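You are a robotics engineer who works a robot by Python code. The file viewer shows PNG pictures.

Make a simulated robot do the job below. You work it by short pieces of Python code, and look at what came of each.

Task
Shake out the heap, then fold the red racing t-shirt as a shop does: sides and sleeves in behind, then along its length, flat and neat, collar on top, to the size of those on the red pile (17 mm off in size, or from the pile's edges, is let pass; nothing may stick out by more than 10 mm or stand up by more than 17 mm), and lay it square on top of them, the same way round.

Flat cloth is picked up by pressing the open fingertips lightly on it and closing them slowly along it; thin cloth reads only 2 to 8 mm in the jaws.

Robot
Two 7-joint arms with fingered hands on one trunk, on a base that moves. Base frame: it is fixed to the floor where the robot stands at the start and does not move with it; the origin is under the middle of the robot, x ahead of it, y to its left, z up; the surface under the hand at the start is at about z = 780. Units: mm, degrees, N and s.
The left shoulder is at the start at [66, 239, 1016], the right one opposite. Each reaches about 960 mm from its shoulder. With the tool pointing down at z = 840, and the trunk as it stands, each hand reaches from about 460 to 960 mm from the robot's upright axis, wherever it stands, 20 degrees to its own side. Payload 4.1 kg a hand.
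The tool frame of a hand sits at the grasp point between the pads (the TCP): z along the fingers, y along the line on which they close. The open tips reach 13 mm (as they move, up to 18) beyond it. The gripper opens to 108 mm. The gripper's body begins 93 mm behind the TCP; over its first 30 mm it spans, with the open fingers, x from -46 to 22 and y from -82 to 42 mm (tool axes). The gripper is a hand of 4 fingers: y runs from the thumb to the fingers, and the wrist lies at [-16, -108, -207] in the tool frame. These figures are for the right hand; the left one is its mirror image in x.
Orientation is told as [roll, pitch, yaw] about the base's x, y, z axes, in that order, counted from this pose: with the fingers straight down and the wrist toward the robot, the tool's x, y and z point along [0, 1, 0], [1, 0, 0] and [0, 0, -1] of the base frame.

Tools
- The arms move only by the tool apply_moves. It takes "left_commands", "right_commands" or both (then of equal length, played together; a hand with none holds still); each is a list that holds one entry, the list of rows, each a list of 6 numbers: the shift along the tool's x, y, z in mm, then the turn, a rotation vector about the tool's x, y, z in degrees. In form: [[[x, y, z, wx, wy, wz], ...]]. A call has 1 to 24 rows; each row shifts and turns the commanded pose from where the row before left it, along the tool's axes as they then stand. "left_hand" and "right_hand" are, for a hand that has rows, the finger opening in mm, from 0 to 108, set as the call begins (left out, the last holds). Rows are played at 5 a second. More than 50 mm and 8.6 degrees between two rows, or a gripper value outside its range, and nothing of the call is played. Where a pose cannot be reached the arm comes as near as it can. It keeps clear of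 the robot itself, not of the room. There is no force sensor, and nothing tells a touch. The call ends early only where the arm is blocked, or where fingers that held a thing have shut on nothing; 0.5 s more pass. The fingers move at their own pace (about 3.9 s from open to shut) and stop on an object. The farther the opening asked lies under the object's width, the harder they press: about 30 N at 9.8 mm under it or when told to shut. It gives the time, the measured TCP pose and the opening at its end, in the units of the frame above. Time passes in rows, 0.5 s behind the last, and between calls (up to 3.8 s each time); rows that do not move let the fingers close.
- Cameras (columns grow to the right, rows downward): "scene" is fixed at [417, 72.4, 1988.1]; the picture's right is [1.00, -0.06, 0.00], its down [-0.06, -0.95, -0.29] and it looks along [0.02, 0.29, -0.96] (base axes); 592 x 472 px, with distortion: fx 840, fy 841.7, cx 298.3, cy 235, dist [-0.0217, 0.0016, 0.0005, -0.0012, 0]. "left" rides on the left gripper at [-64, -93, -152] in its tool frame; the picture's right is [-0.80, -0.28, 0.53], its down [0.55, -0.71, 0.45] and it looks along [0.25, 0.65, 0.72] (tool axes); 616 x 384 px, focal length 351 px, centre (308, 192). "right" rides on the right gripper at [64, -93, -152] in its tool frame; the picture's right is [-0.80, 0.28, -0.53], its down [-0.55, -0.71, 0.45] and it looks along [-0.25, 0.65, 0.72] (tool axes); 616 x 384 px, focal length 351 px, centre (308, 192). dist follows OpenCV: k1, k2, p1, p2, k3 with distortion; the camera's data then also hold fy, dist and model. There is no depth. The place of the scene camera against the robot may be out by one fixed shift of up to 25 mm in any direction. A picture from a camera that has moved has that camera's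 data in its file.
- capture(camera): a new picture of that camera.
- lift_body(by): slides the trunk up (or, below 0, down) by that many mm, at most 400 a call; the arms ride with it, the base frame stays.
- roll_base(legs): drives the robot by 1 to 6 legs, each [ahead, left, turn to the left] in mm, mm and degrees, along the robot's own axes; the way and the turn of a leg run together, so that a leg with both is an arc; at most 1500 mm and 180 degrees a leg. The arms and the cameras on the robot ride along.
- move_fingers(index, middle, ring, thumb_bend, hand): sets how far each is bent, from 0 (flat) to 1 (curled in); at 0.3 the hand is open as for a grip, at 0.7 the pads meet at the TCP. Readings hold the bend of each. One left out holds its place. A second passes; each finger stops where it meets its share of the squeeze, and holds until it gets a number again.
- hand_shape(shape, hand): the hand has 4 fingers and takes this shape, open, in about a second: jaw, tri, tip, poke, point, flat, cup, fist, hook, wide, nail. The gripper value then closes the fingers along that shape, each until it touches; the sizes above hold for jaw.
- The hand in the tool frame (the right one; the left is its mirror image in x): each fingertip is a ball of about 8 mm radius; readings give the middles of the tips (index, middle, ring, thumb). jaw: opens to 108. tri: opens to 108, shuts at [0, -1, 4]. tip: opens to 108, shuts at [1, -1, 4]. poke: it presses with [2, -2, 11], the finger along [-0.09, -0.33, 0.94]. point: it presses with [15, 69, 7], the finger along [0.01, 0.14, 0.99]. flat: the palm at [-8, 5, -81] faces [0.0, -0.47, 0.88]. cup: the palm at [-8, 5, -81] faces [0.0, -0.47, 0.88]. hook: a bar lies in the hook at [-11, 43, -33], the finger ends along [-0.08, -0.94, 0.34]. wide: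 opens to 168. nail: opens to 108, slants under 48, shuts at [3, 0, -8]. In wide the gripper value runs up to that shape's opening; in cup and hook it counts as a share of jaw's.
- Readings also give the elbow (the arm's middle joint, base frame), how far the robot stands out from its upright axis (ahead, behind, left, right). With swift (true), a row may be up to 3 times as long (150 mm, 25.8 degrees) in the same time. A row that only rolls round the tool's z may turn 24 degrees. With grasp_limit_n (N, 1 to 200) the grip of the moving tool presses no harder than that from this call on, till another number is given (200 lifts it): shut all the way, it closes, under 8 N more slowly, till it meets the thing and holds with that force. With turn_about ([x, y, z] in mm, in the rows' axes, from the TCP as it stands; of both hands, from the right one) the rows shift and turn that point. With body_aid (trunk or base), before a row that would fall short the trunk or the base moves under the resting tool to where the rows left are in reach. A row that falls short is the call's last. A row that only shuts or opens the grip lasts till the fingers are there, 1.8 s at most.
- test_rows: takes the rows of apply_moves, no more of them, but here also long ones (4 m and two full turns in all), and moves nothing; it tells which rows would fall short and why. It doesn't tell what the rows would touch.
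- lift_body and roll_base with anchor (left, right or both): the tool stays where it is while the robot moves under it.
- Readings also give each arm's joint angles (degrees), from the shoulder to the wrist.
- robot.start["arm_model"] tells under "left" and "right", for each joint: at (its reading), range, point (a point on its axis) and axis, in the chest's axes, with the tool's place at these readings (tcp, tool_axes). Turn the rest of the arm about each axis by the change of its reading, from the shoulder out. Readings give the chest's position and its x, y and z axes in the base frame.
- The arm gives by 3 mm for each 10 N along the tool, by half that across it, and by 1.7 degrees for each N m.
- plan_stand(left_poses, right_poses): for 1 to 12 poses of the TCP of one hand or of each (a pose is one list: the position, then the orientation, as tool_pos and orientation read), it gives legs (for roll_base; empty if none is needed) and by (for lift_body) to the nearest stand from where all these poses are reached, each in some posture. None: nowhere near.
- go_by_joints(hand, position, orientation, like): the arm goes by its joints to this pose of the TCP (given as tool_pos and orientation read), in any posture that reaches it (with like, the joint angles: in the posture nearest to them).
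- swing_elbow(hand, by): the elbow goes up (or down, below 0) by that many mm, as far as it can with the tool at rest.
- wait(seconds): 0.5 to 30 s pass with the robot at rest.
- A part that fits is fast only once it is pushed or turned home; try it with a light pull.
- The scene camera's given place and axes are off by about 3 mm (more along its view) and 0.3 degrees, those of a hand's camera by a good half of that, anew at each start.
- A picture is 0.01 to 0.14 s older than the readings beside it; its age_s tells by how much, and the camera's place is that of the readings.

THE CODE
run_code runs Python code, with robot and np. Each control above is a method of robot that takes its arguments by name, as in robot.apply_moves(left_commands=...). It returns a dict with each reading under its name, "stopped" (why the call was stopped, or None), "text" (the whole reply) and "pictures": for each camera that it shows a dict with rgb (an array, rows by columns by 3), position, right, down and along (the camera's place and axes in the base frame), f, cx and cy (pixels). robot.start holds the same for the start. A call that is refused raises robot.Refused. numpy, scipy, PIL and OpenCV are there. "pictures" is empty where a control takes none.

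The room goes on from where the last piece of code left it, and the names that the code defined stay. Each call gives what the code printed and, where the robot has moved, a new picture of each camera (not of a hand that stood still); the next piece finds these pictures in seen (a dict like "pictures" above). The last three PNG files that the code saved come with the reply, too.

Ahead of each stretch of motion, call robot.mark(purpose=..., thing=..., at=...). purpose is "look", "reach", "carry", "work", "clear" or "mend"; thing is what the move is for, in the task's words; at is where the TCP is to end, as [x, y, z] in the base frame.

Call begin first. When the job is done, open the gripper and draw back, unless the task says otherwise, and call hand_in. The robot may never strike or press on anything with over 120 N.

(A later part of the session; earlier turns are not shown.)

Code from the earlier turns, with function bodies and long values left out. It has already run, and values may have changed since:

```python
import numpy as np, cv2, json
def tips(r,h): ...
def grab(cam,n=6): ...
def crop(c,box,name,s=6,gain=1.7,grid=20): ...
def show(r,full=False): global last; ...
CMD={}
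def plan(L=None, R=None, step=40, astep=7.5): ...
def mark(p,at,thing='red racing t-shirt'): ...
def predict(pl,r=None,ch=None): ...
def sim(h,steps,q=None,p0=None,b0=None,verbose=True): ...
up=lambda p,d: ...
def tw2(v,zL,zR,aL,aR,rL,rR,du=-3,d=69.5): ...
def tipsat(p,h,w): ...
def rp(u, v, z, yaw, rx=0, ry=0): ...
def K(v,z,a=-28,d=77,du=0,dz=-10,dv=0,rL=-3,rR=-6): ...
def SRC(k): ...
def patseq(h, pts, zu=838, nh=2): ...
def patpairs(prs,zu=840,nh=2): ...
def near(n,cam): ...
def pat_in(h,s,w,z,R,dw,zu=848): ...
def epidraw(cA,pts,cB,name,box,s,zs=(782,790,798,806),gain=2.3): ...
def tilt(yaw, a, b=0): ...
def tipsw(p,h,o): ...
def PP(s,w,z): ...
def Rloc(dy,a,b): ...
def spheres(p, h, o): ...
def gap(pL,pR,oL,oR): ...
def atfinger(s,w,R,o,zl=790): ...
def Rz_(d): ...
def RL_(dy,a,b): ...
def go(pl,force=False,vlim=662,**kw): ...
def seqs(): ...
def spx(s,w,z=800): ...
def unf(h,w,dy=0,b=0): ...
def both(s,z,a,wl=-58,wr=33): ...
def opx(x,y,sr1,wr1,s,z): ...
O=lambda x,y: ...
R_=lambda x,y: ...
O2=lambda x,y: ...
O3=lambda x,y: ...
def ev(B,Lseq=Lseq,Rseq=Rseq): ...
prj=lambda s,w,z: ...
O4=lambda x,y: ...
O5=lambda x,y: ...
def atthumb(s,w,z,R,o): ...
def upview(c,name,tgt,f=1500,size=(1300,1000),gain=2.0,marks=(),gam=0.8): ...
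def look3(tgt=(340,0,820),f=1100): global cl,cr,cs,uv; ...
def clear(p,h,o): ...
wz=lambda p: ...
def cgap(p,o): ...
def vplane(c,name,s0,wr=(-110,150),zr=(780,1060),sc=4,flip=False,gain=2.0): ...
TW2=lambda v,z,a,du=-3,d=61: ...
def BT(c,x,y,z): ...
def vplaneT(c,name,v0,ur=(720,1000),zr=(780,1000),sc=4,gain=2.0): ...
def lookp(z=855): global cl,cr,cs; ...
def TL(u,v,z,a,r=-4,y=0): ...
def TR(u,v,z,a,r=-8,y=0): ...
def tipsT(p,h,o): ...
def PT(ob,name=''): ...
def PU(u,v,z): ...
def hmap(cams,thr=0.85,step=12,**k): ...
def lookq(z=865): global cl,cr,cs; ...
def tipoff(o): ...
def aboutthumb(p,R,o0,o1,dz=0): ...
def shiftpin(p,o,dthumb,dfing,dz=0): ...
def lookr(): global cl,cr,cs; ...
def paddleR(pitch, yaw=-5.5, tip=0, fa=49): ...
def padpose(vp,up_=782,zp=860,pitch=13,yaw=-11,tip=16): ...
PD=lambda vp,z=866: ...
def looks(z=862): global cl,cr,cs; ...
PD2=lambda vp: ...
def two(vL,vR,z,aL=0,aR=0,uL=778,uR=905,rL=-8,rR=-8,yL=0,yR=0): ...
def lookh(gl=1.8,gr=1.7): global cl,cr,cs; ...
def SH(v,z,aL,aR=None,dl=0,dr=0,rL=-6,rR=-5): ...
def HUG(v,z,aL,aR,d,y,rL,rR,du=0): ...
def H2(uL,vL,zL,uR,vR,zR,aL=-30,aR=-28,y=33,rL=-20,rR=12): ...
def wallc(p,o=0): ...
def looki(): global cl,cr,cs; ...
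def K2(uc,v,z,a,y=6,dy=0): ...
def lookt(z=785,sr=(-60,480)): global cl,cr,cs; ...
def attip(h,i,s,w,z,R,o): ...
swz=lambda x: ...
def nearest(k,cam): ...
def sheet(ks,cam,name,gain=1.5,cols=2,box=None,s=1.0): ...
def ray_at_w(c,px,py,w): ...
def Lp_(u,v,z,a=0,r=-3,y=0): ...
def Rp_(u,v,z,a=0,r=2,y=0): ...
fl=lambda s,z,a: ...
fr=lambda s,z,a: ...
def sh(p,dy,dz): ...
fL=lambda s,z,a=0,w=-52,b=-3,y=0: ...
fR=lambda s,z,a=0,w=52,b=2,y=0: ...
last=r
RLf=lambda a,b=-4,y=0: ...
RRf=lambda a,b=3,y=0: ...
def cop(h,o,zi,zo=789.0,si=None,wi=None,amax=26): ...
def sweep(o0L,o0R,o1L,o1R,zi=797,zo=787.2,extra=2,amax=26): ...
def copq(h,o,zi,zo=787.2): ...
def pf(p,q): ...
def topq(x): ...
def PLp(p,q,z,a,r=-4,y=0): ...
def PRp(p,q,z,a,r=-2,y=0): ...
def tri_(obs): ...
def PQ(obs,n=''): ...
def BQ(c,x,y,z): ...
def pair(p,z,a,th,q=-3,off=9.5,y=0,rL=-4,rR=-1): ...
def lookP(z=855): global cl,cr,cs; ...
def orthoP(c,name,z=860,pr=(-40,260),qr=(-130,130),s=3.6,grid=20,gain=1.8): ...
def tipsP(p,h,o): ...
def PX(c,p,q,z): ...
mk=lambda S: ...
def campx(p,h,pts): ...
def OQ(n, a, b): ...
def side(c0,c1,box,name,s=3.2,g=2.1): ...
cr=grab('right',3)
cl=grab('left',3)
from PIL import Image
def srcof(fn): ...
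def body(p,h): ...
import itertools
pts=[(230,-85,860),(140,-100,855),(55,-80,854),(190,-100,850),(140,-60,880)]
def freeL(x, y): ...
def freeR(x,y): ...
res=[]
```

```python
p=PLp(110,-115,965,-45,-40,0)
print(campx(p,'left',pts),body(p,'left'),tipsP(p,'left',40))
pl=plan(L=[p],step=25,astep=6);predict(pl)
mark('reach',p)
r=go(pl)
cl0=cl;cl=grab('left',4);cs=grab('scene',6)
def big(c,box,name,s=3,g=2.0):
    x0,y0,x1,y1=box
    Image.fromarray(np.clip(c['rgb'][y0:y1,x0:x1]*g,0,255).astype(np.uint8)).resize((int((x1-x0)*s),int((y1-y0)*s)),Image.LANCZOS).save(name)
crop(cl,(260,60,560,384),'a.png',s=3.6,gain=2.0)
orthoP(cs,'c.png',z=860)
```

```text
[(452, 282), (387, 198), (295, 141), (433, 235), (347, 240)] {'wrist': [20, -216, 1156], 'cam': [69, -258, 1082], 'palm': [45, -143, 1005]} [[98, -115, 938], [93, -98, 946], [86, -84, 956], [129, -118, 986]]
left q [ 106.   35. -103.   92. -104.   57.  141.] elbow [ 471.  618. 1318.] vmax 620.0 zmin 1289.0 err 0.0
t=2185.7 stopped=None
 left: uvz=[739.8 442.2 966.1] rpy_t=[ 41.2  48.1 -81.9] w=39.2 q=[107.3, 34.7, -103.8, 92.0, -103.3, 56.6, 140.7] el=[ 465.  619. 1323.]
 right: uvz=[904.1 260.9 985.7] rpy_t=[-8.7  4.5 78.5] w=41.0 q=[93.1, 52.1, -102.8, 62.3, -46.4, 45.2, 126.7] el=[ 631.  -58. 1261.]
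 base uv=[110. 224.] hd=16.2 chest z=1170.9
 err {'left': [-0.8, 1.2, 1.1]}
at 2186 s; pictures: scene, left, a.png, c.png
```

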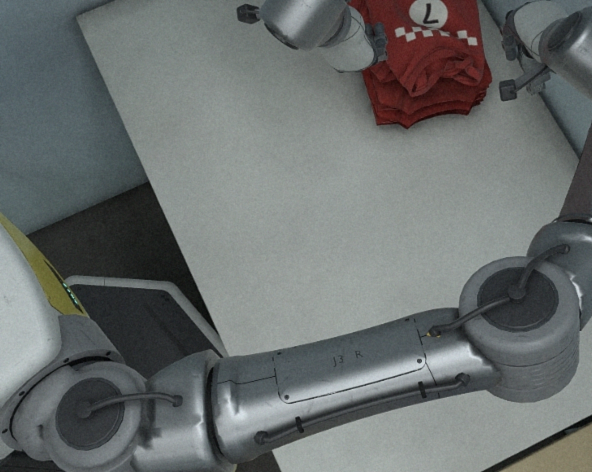

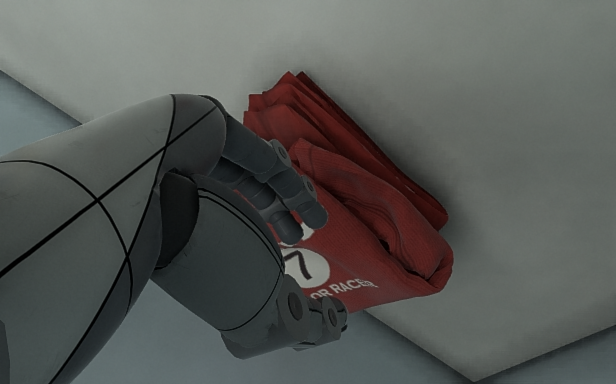

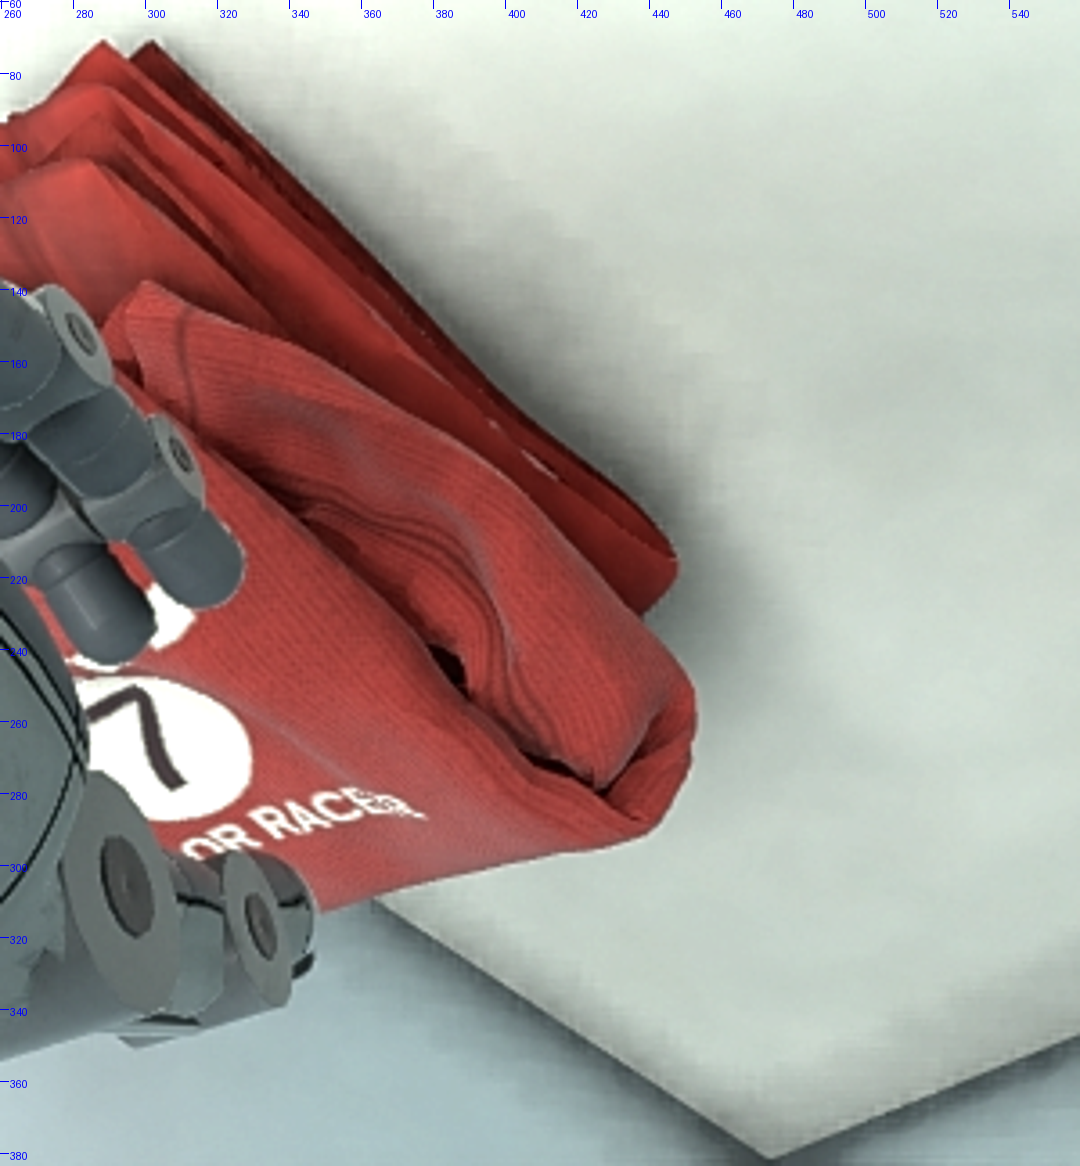

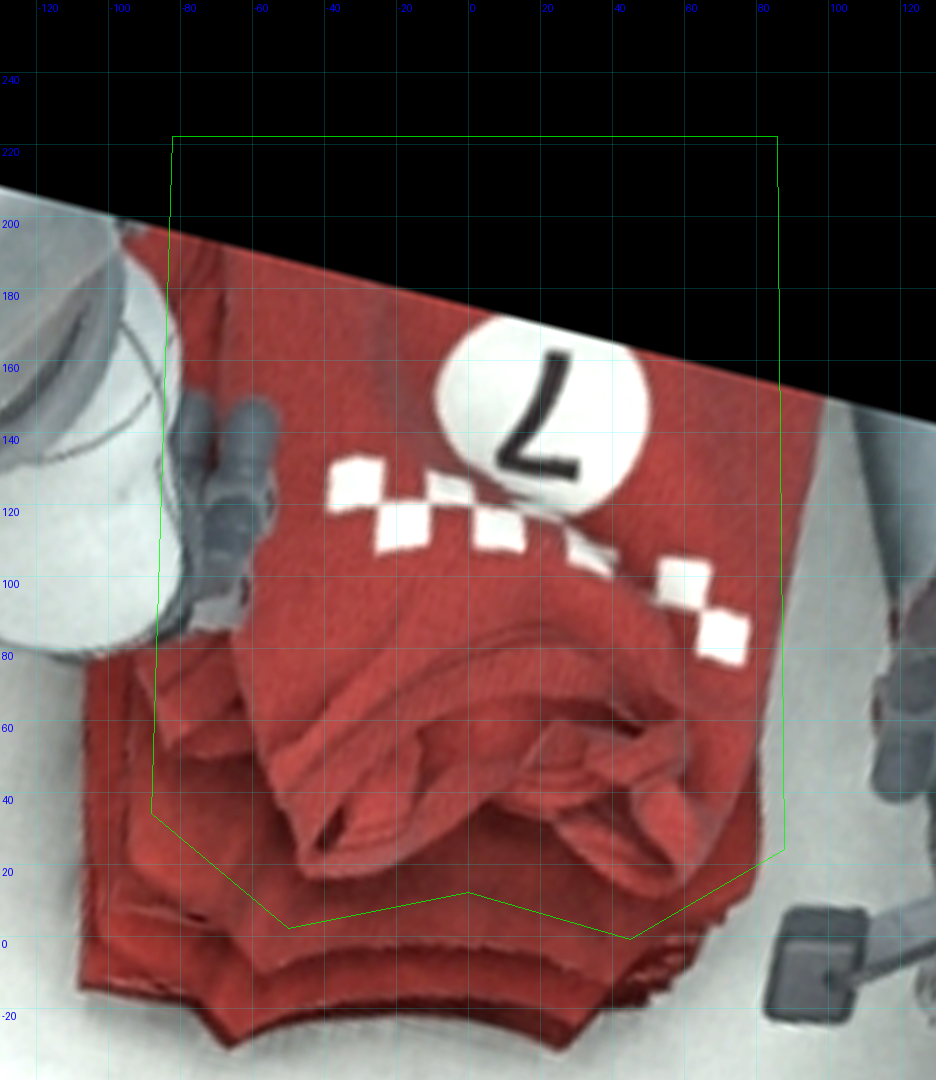

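```python
print('cams',topq(np.array(cl['position'])),topq(np.array(cr['position'])),topq(np.array(cs['position'])))
for n,(x,y) in dict(hem=(300,138),s1=(345,158),s2=(395,187),s3=(437,232),s4=(452,252),s5=(451,270),s6=(440,290),s7=(400,298),seam1=(345,203),seam2=(385,217),seam3=(398,250),crease=(425,277),hole=(385,245),edge1=(320,188),edge2=(360,225),edge3=(405,272),edge4=(430,287),pilec=(448,216),pile0=(302,72)).items():
    print(n,[BQ(cl,x,y,z) for z in (785,845,855,865,875,885)])
orthoP(cl,'a.png',z=862,gain=2.4)
orthoP(cl0,'b.png',z=872,gain=2.4)
```

```text
cams [70.5, -258.9, 1083.0] [-116.5, -8.0, 1132.9] [-472.6, -334.7, 1988.1]
hem [[52.5, -35.4], [56.1, -80.4], [56.7, -87.9], [57.3, -95.4], [57.9, -102.9], [58.6, -110.4]]
s1 [[100.9, -54.6], [94.8, -95.7], [93.8, -102.6], [92.7, -109.4], [91.7, -116.3], [90.7, -123.1]]
s2 [[157.3, -68.9], [139.8, -107.2], [136.9, -113.5], [134.0, -119.9], [131.1, -126.3], [128.2, -132.7]]
s3 [[222.4, -62.6], [191.8, -102.1], [186.7, -108.7], [181.6, -115.3], [176.5, -121.9], [171.5, -128.5]]
s4 [[250.5, -56.6], [214.3, -97.4], [208.2, -104.2], [202.2, -110.9], [196.2, -117.7], [190.1, -124.5]]
s5 [[269.3, -38.4], [229.3, -82.8], [222.6, -90.2], [215.9, -97.6], [209.3, -105.0], [202.6, -112.4]]
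s6 [[286.8, -6.7], [243.2, -57.5], [236.0, -66.0], [228.7, -74.4], [221.4, -82.9], [214.2, -91.3]]
s7 [[274.7, 46.5], [233.6, -15.0], [226.7, -25.2], [219.9, -35.5], [213.0, -45.7], [206.2, -56.0]]
seam1 [[136.8, -9.8], [123.4, -59.9], [121.2, -68.3], [119.0, -76.7], [116.7, -85.0], [114.5, -93.4]]
seam2 [[177.0, -32.4], [155.5, -78.0], [151.9, -85.6], [148.4, -93.2], [144.8, -100.8], [141.2, -108.4]]
seam3 [[217.7, -9.8], [188.0, -60.0], [183.1, -68.3], [178.2, -76.7], [173.2, -85.0], [168.3, -93.4]]
crease [[263.3, -6.4], [224.5, -57.2], [218.0, -65.7], [211.5, -74.2], [205.1, -82.7], [198.6, -91.1]]
hole [[204.3, -2.5], [177.3, -54.2], [172.8, -62.8], [168.3, -71.4], [163.9, -80.0], [159.4, -88.6]]
edge1 [[105.1, -1.9], [98.2, -53.7], [97.0, -62.3], [95.8, -70.9], [94.7, -79.5], [93.5, -88.2]]
edge2 [[167.6, -0.1], [148.0, -52.2], [144.8, -60.9], [141.5, -69.6], [138.2, -78.3], [135.0, -87.0]]
edge3 [[246.0, 8.2], [210.7, -45.6], [204.8, -54.5], [198.9, -63.5], [193.0, -72.5], [187.1, -81.4]]
edge4 [[277.8, -0.1], [236.1, -52.2], [229.1, -60.9], [222.2, -69.5], [215.2, -78.2], [208.3, -86.9]]
pilec [[213.5, -85.0], [184.7, -120.0], [179.9, -125.9], [175.1, -131.7], [170.3, -137.5], [165.5, -143.4]]
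pile0 [[15.5, -93.9], [26.6, -127.1], [28.4, -132.6], [30.3, -138.2], [32.1, -143.7], [34.0, -149.2]]
at 2186 s; pictures: a.png, b.png
```

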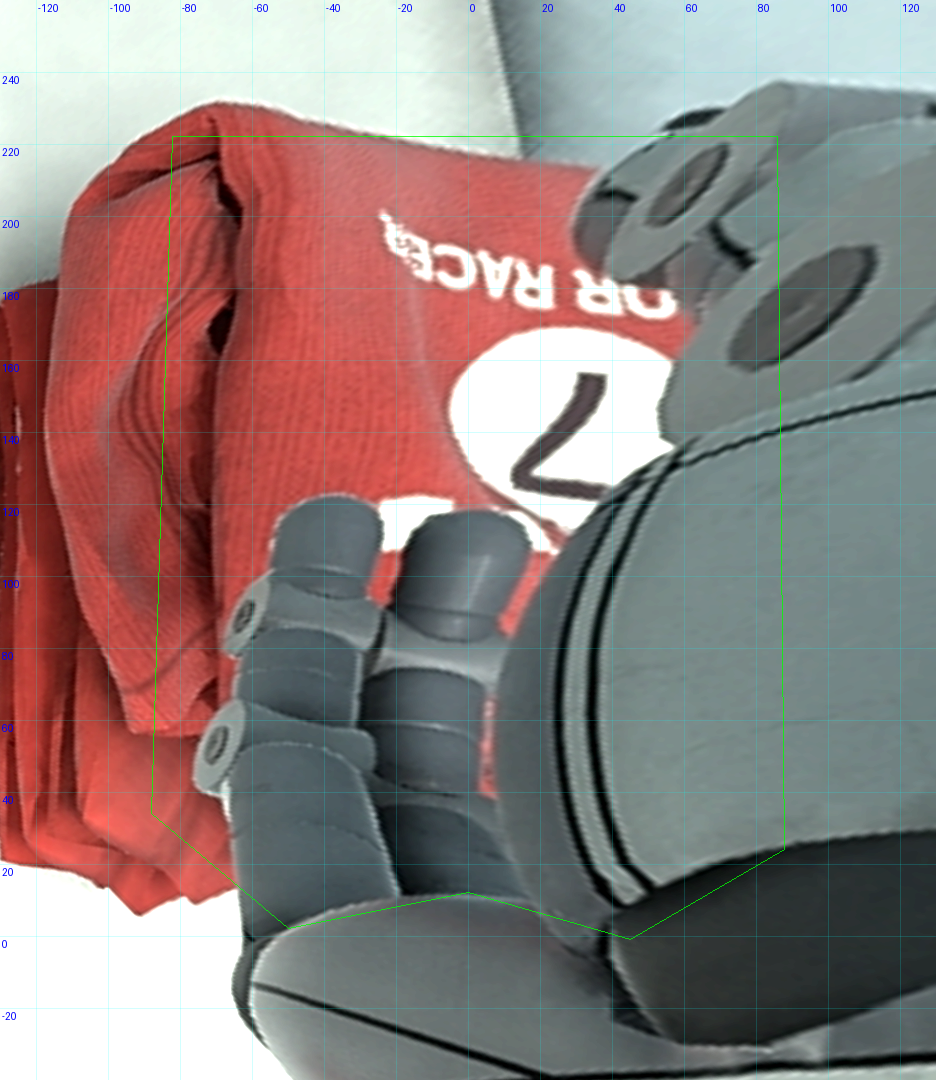

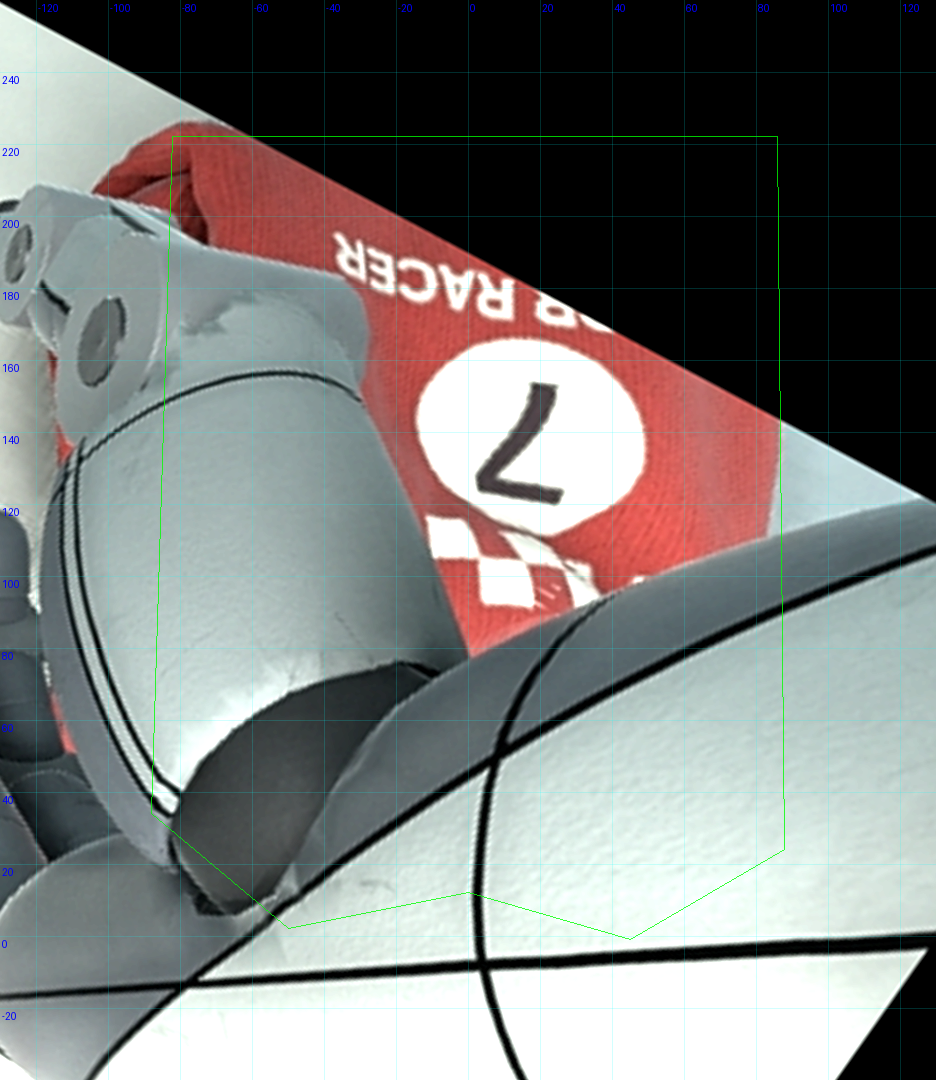

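```python
for a,r_ in ((-5,-15),(-8,-12),(0,-20)):
    A_=PRp(150,64,875,a,r_);B_=PRp(185,56,875,a,r_)
    print(a,r_,tipsP(A_,'right',16),body(B_,'right'),campx(A_,'right',[(192,100,865),(210,0,865),(72,64,881),(140,17,879),(9,54,872)]))
    sim('right',[(up(A_,60),None),(A_,None),(B_,None)])
    print(gap(CMD['left'],up(A_,60),40,16),gap(CMD['left'],B_,40,16))
```

```text
-5 -15 [[166, 56, 871], [166, 74, 876], [165, 91, 884], [134, 65, 870]] {'wrist': [50, 24, 1064], 'cam': [74, -41, 994], 'palm': [179, 44, 956]} [(339, 248), (240, 126), (269, 433), (235, 218), (135, 739)]
  r [924. 446. 935.] q [ 86.  29. -97.  42. -42.  33. 120.] el [ 643.   78. 1174.] vmax 78 marg 40 err 0.0
  r [924. 446. 875.] q [ 80.  26. -95.  37. -41.  31. 114.] el [ 637.   87. 1131.] vmax 87 marg 35 err 0.0
  r [923. 482. 875.] q [ 81.  19. -95.  28. -39.  33. 113.] el [ 626.  131. 1121.] vmax 131 marg 26 err 0.0
(64, 28, 33) (25, 14, 33)
-8 -12 [[166, 56, 872], [166, 74, 876], [165, 91, 883], [134, 65, 869]] {'wrist': [42, 37, 1059], 'cam': [68, -32, 995], 'palm': [176, 50, 956]} [(340, 249), (235, 133), (273, 431), (232, 219), (141, 749)]
  r [924. 446. 935.] q [ 84.  29. -94.  39. -38.  36. 116.] el [ 642.   76. 1161.] vmax 76 marg 37 err 0.0
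  r [924. 446. 875.] q [ 78.  25. -92.  35. -37.  34. 110.] el [ 635.   88. 1119.] vmax 88 marg 33 err 0.0
  r [923. 482. 875.] q [ 79.  18. -93.  24. -34.  37. 108.] el [ 622.  134. 1110.] vmax 134 marg 22 err 0.0
(72, 28, 33) (34, 15, 33)
0 -20 [[166, 57, 869], [166, 75, 876], [166, 90, 885], [134, 65, 871]] {'wrist': [64, 3, 1068], 'cam': [83, -54, 990], 'palm': [185, 36, 954]} [(337, 245), (250, 116), (262, 436), (241, 218), (124, 721)]
  r [924. 446. 935.] q [  89.   29. -102.   45.  -48.   29.  127.] el [ 642.   85. 1197.] vmax 85 marg 43 err 0.0
  r [924. 446. 875.] q [  84.   26. -101.   41.  -48.   27.  123.] el [ 639.   92. 1154.] vmax 92 marg 39 err 0.0
  r [923. 482. 875.] q [  84.   20. -101.   32.  -46.   29.  121.] el [ 628.  132. 1141.] vmax 132 marg 30 err 0.0
(53, 28, 33) (12, 14, 33)
at 2186 s; pictures: none, as the robot has not moved
```

```python
A_=PRp(150,64,873,-8,-12)
pl=plan(R=[PRp(90,68,955,-3,-10),up(A_,40),up(A_,12),A_],step=[35,25,12,4],astep=5);predict(pl)
print(min(gap(CMD['left'],p,40,30)[0] for p in pl['right']))
mark('reach',A_)
cs0=cs
r=go(pl,rw=16)
print(r['right_fingertips'],[topq(x) for x in tips(r,'right')])
cr=grab('right',4);cs=grab('scene',6);cl=grab('left',4)
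crop(cr,(60,60,420,384),'a.png',s=3.2,gain=2.0);orthoP(cs,'c.png',z=872)
```

```text
right q [ 79.  25. -92.  35. -37.  33. 111.] elbow [ 639.   84. 1119.] vmax 84.0 zmin 1119.0 err 0.0
46
t=2189.2 stopped=None
 left: uvz=[739.5 442.6 966. ] rpy_t=[ 41.   48.  -82.1] w=39.2 q=[107.3, 34.8, -103.8, 92.0, -103.1, 56.6, 140.6] el=[ 465.  619. 1323.]
 right: uvz=[923.9 446.3 873.5] rpy_t=[-10.4 -10.1  80. ] w=17.3 q=[78.7, 26.2, -92.0, 37.6, -38.1, 32.7, 111.5] el=[ 638.   79. 1124.]
 base uv=[110. 224.] hd=16.2 chest z=1170.9
 err {'right': [-0.1, 0.3, 0.5]}
[[9.2, 16.1, 3.9], [-10.2, 16.1, 4.5], [-26.6, 16.8, 0.0], [0.1, -15.6, 2.8]] [[166.9, 55.2, 870.9], [166.8, 74.4, 873.8], [166.4, 89.8, 881.2], [135.4, 64.5, 868.0]]
at 2189 s; pictures: scene, right, a.png, c.png
```

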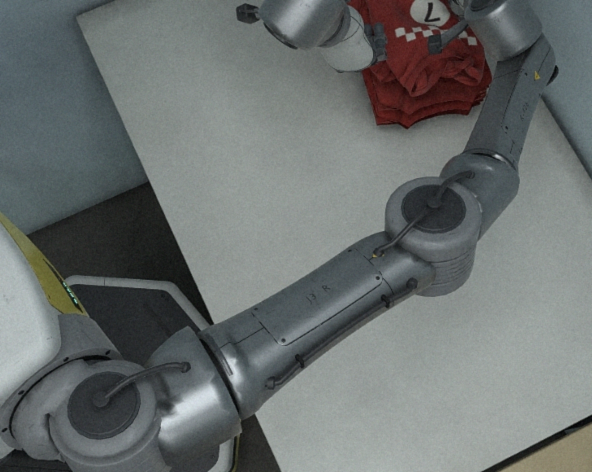

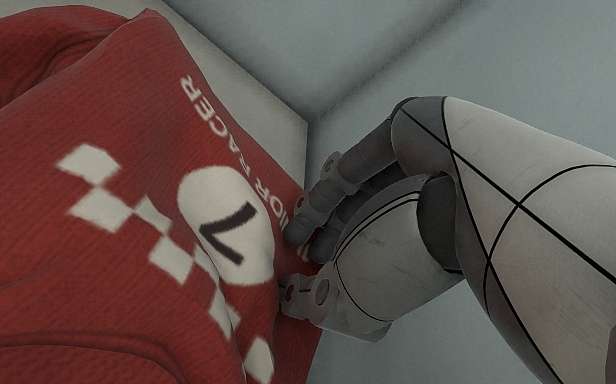

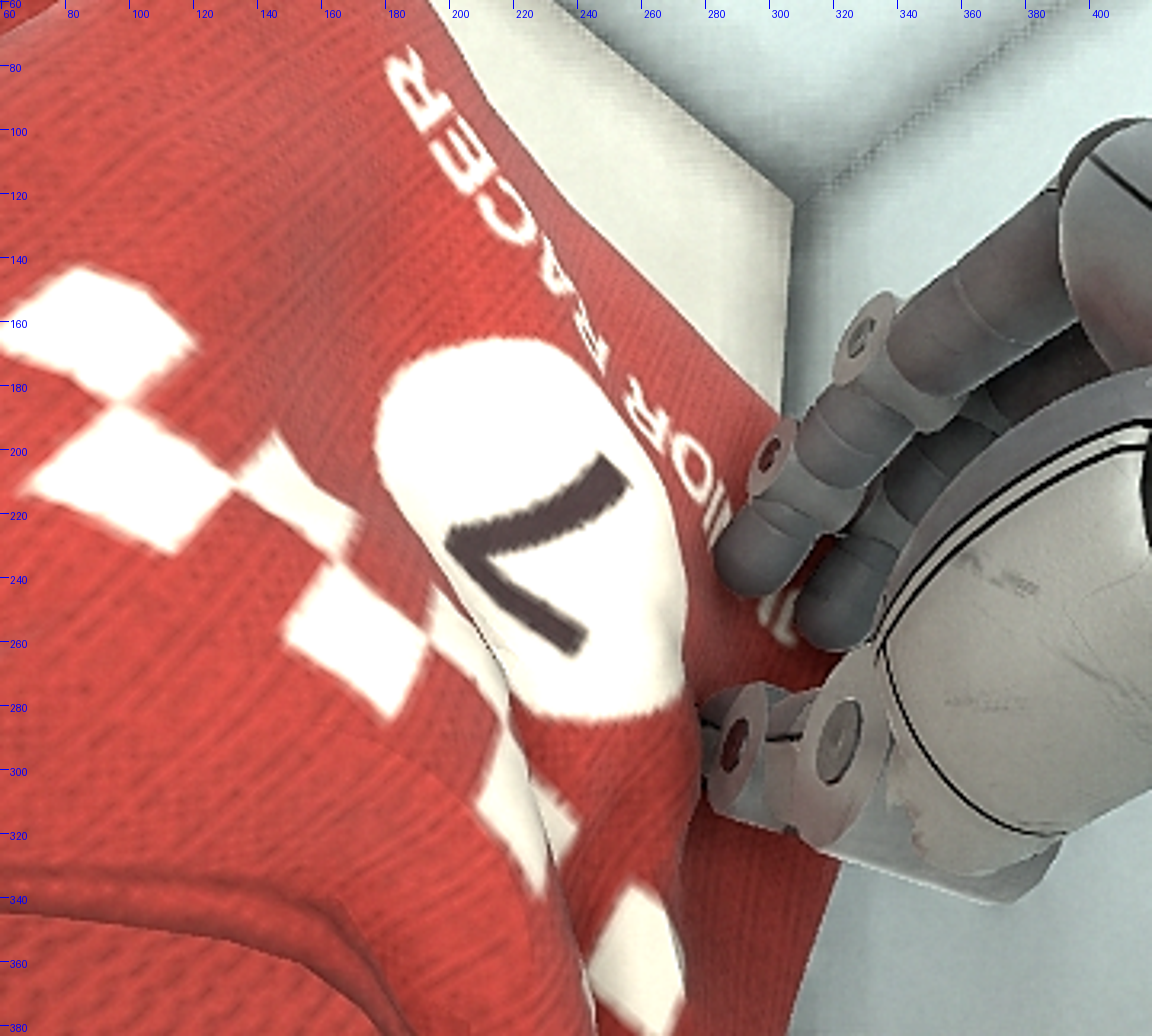

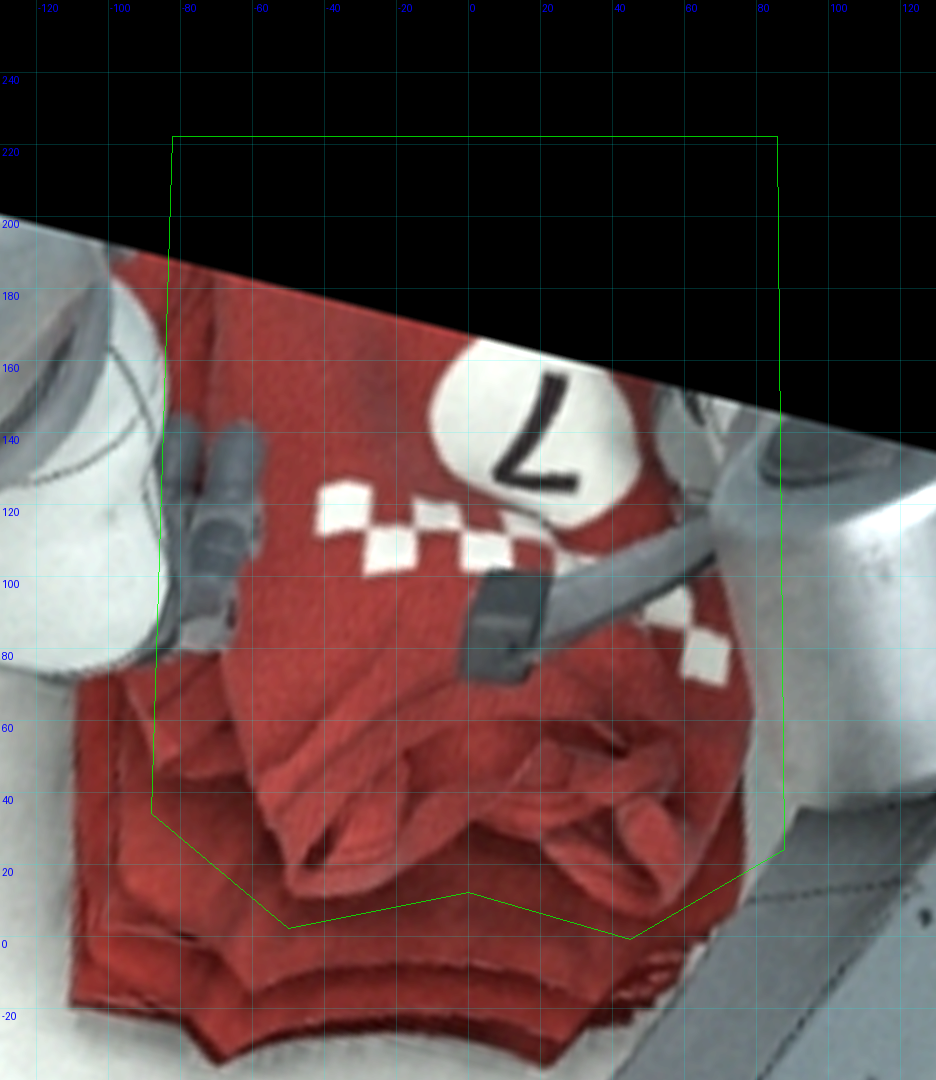

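```python
B_=PRp(164,61,870,-3,-12)
pl=plan(R=[PRp(152,64,870.5,-3,-12),B_],step=4,astep=3);predict(pl)
mark('work',B_)
cr0=cr;cs1=cs
r=go(pl)
print(r['right_fingertips'],[topq(x) for x in tips(r,'right')])
cr=grab('right',4);cs=grab('scene',6);cl1=cl;cl=grab('left',4)
side(cr0,cr,(0,0,360,384),'a.png',s=2,g=2.0);side(cs1,cs,(340,0,510,140),'c.png',s=4.2,g=1.7);side(cl1,cl,(260,60,480,330),'b.png',s=3.2,g=2.3)
```

```text
right q [ 81.  20. -97.  28. -39.  37. 114.] elbow [ 632.  120. 1124.] vmax 120.0 zmin 1124.0 err 0.0
t=2190.9 stopped=None
 left: uvz=[739.4 442.8 966. ] rpy_t=[ 41.   48.  -82.1] w=39.2 q=[107.3, 34.8, -103.8, 92.0, -103.1, 56.6, 140.6] el=[ 465.  619. 1323.]
 right: uvz=[923.6 460.3 870.4] rpy_t=[-11.1  -4.9  79.7] w=17.3 q=[81.6, 21.1, -96.7, 30.2, -39.2, 36.7, 115.2] el=[ 631.  116. 1131.]
 base uv=[110. 224.] hd=16.2 chest z=1170.9
 err {'right': [-0.1, -0.0, 0.4]}
[[9.2, 16.1, 3.9], [-10.2, 16.1, 4.5], [-26.6, 16.8, 0.0], [-0.1, -17.0, 4.1]] [[180.4, 52.5, 866.2], [180.4, 71.6, 869.3], [180.6, 86.8, 876.9], [147.4, 62.0, 865.0]]
at 2191 s; pictures: scene, right, a.png, c.png, b.png
```

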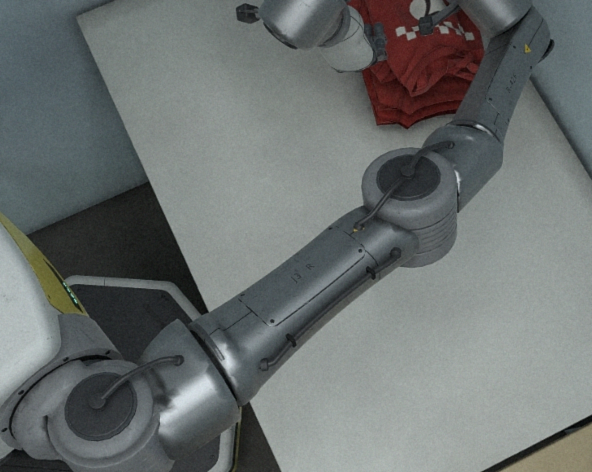

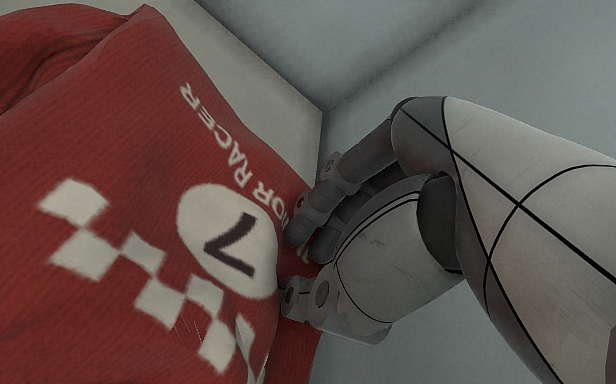

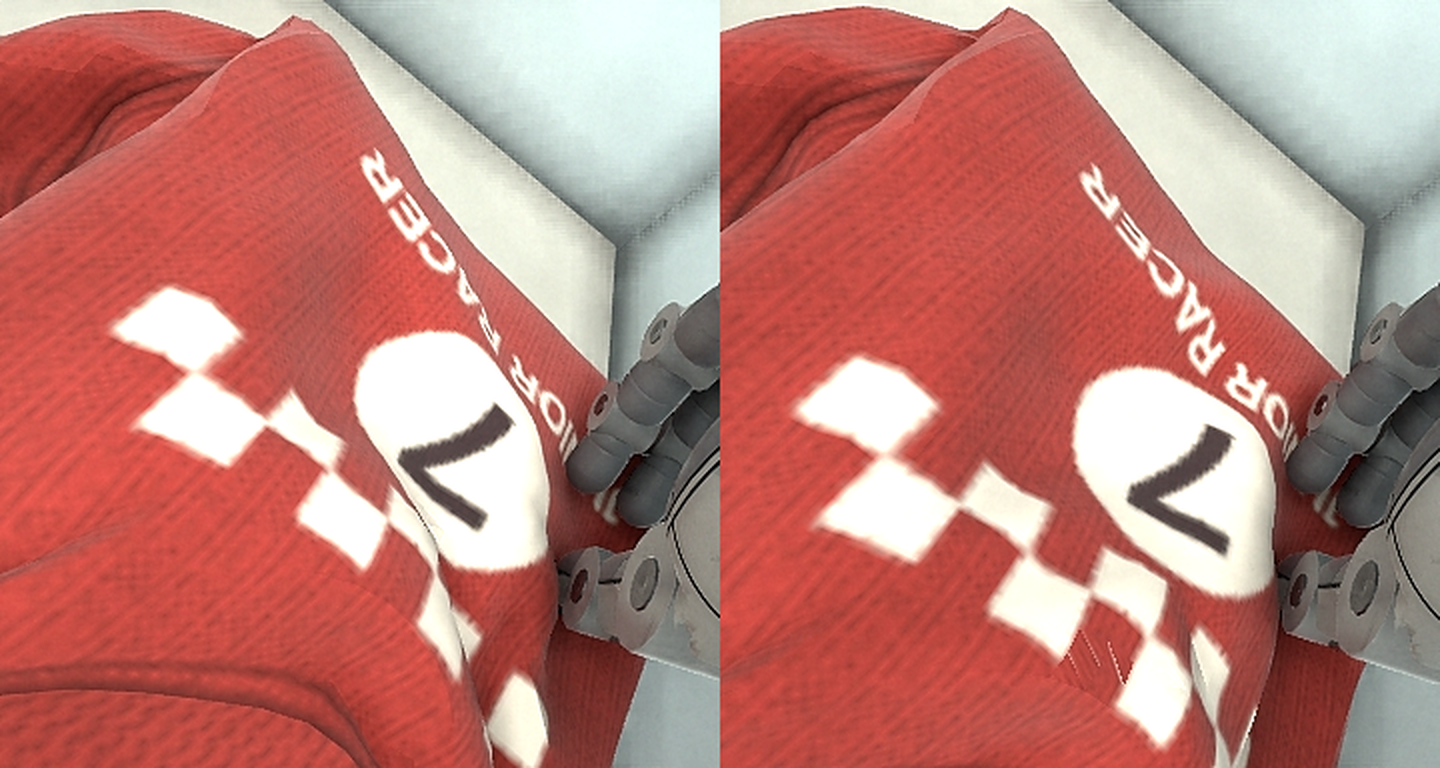

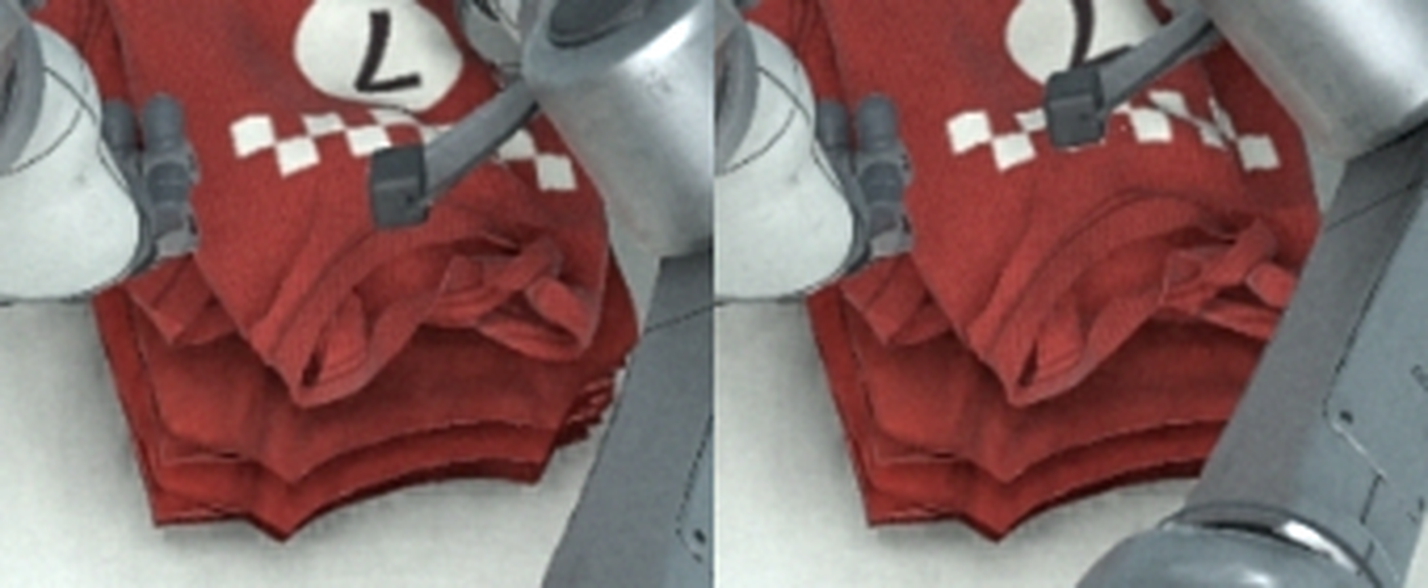

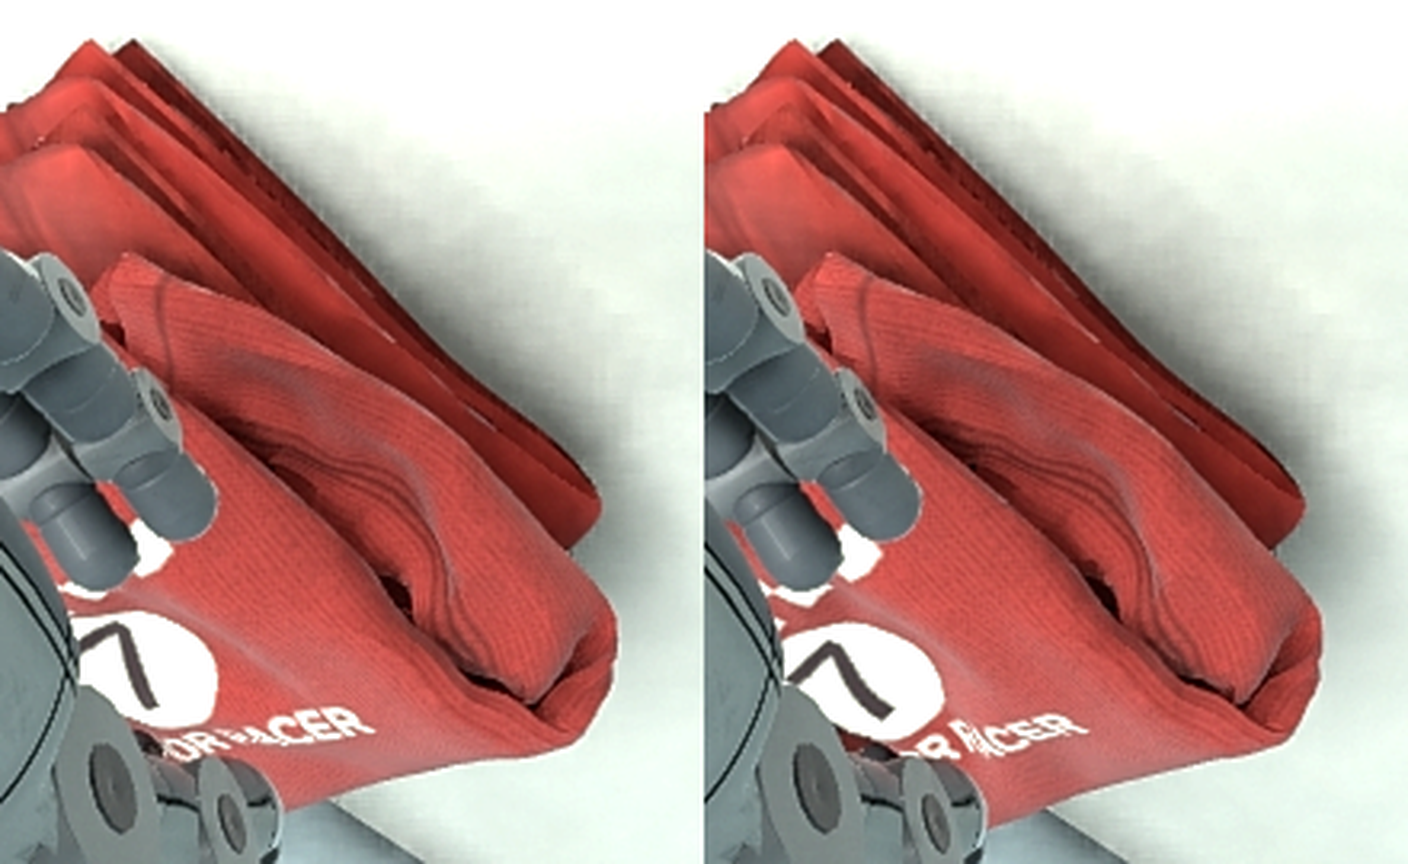

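```python
B_=PRp(184,57,870.5,-3,-13)
pl=plan(R=[B_],step=4,astep=3);predict(pl)
print(gap(CMD['left'],B_,40,16))
mark('work',B_)
cr0=cr;cs2=cs
r=go(pl)
print(r['right_fingertips'],[topq(x) for x in tips(r,'right')])
cr=grab('right',4);cs=grab('scene',6);cl2=cl;cl=grab('left',4)
side(cr0,cr,(0,0,360,384),'a.png',s=2,g=2.0);side(cs1,cs,(340,0,510,140),'c.png',s=4.2,g=1.7);side(cl1,cl,(260,60,480,330),'b.png',s=3.2,g=2.3)
```

```text
right q [ 81.  16. -97.  23. -38.  38. 113.] elbow [ 624.  145. 1118.] vmax 145.0 zmin 1118.0 err 0.0
(29, 14, 33)
t=2193.4 stopped=None
 left: uvz=[739.4 442.8 966. ] rpy_t=[ 41.   48.  -82.1] w=39.2 q=[107.3, 34.8, -103.8, 92.0, -103.1, 56.6, 140.6] el=[ 465.  619. 1323.]
 right: uvz=[923.  480.  870.9] rpy_t=[-11.9  -5.1  79.3] w=15.8 q=[82.0, 17.8, -97.1, 26.3, -38.9, 36.6, 115.3] el=[ 625.  137. 1127.]
 base uv=[110. 224.] hd=16.2 chest z=1170.9
 err {'right': [-0.5, -0.8, 0.4]}
[[8.8, 15.4, 3.8], [-10.2, 16.1, 4.5], [-26.6, 16.8, 0.0], [-0.2, -15.8, 3.0]] [[198.9, 48.7, 866.8], [199.4, 67.4, 870.0], [199.5, 82.6, 877.9], [167.7, 57.5, 866.6]]
at 2193 s; pictures: scene, right, a.png, c.png, b.png
```

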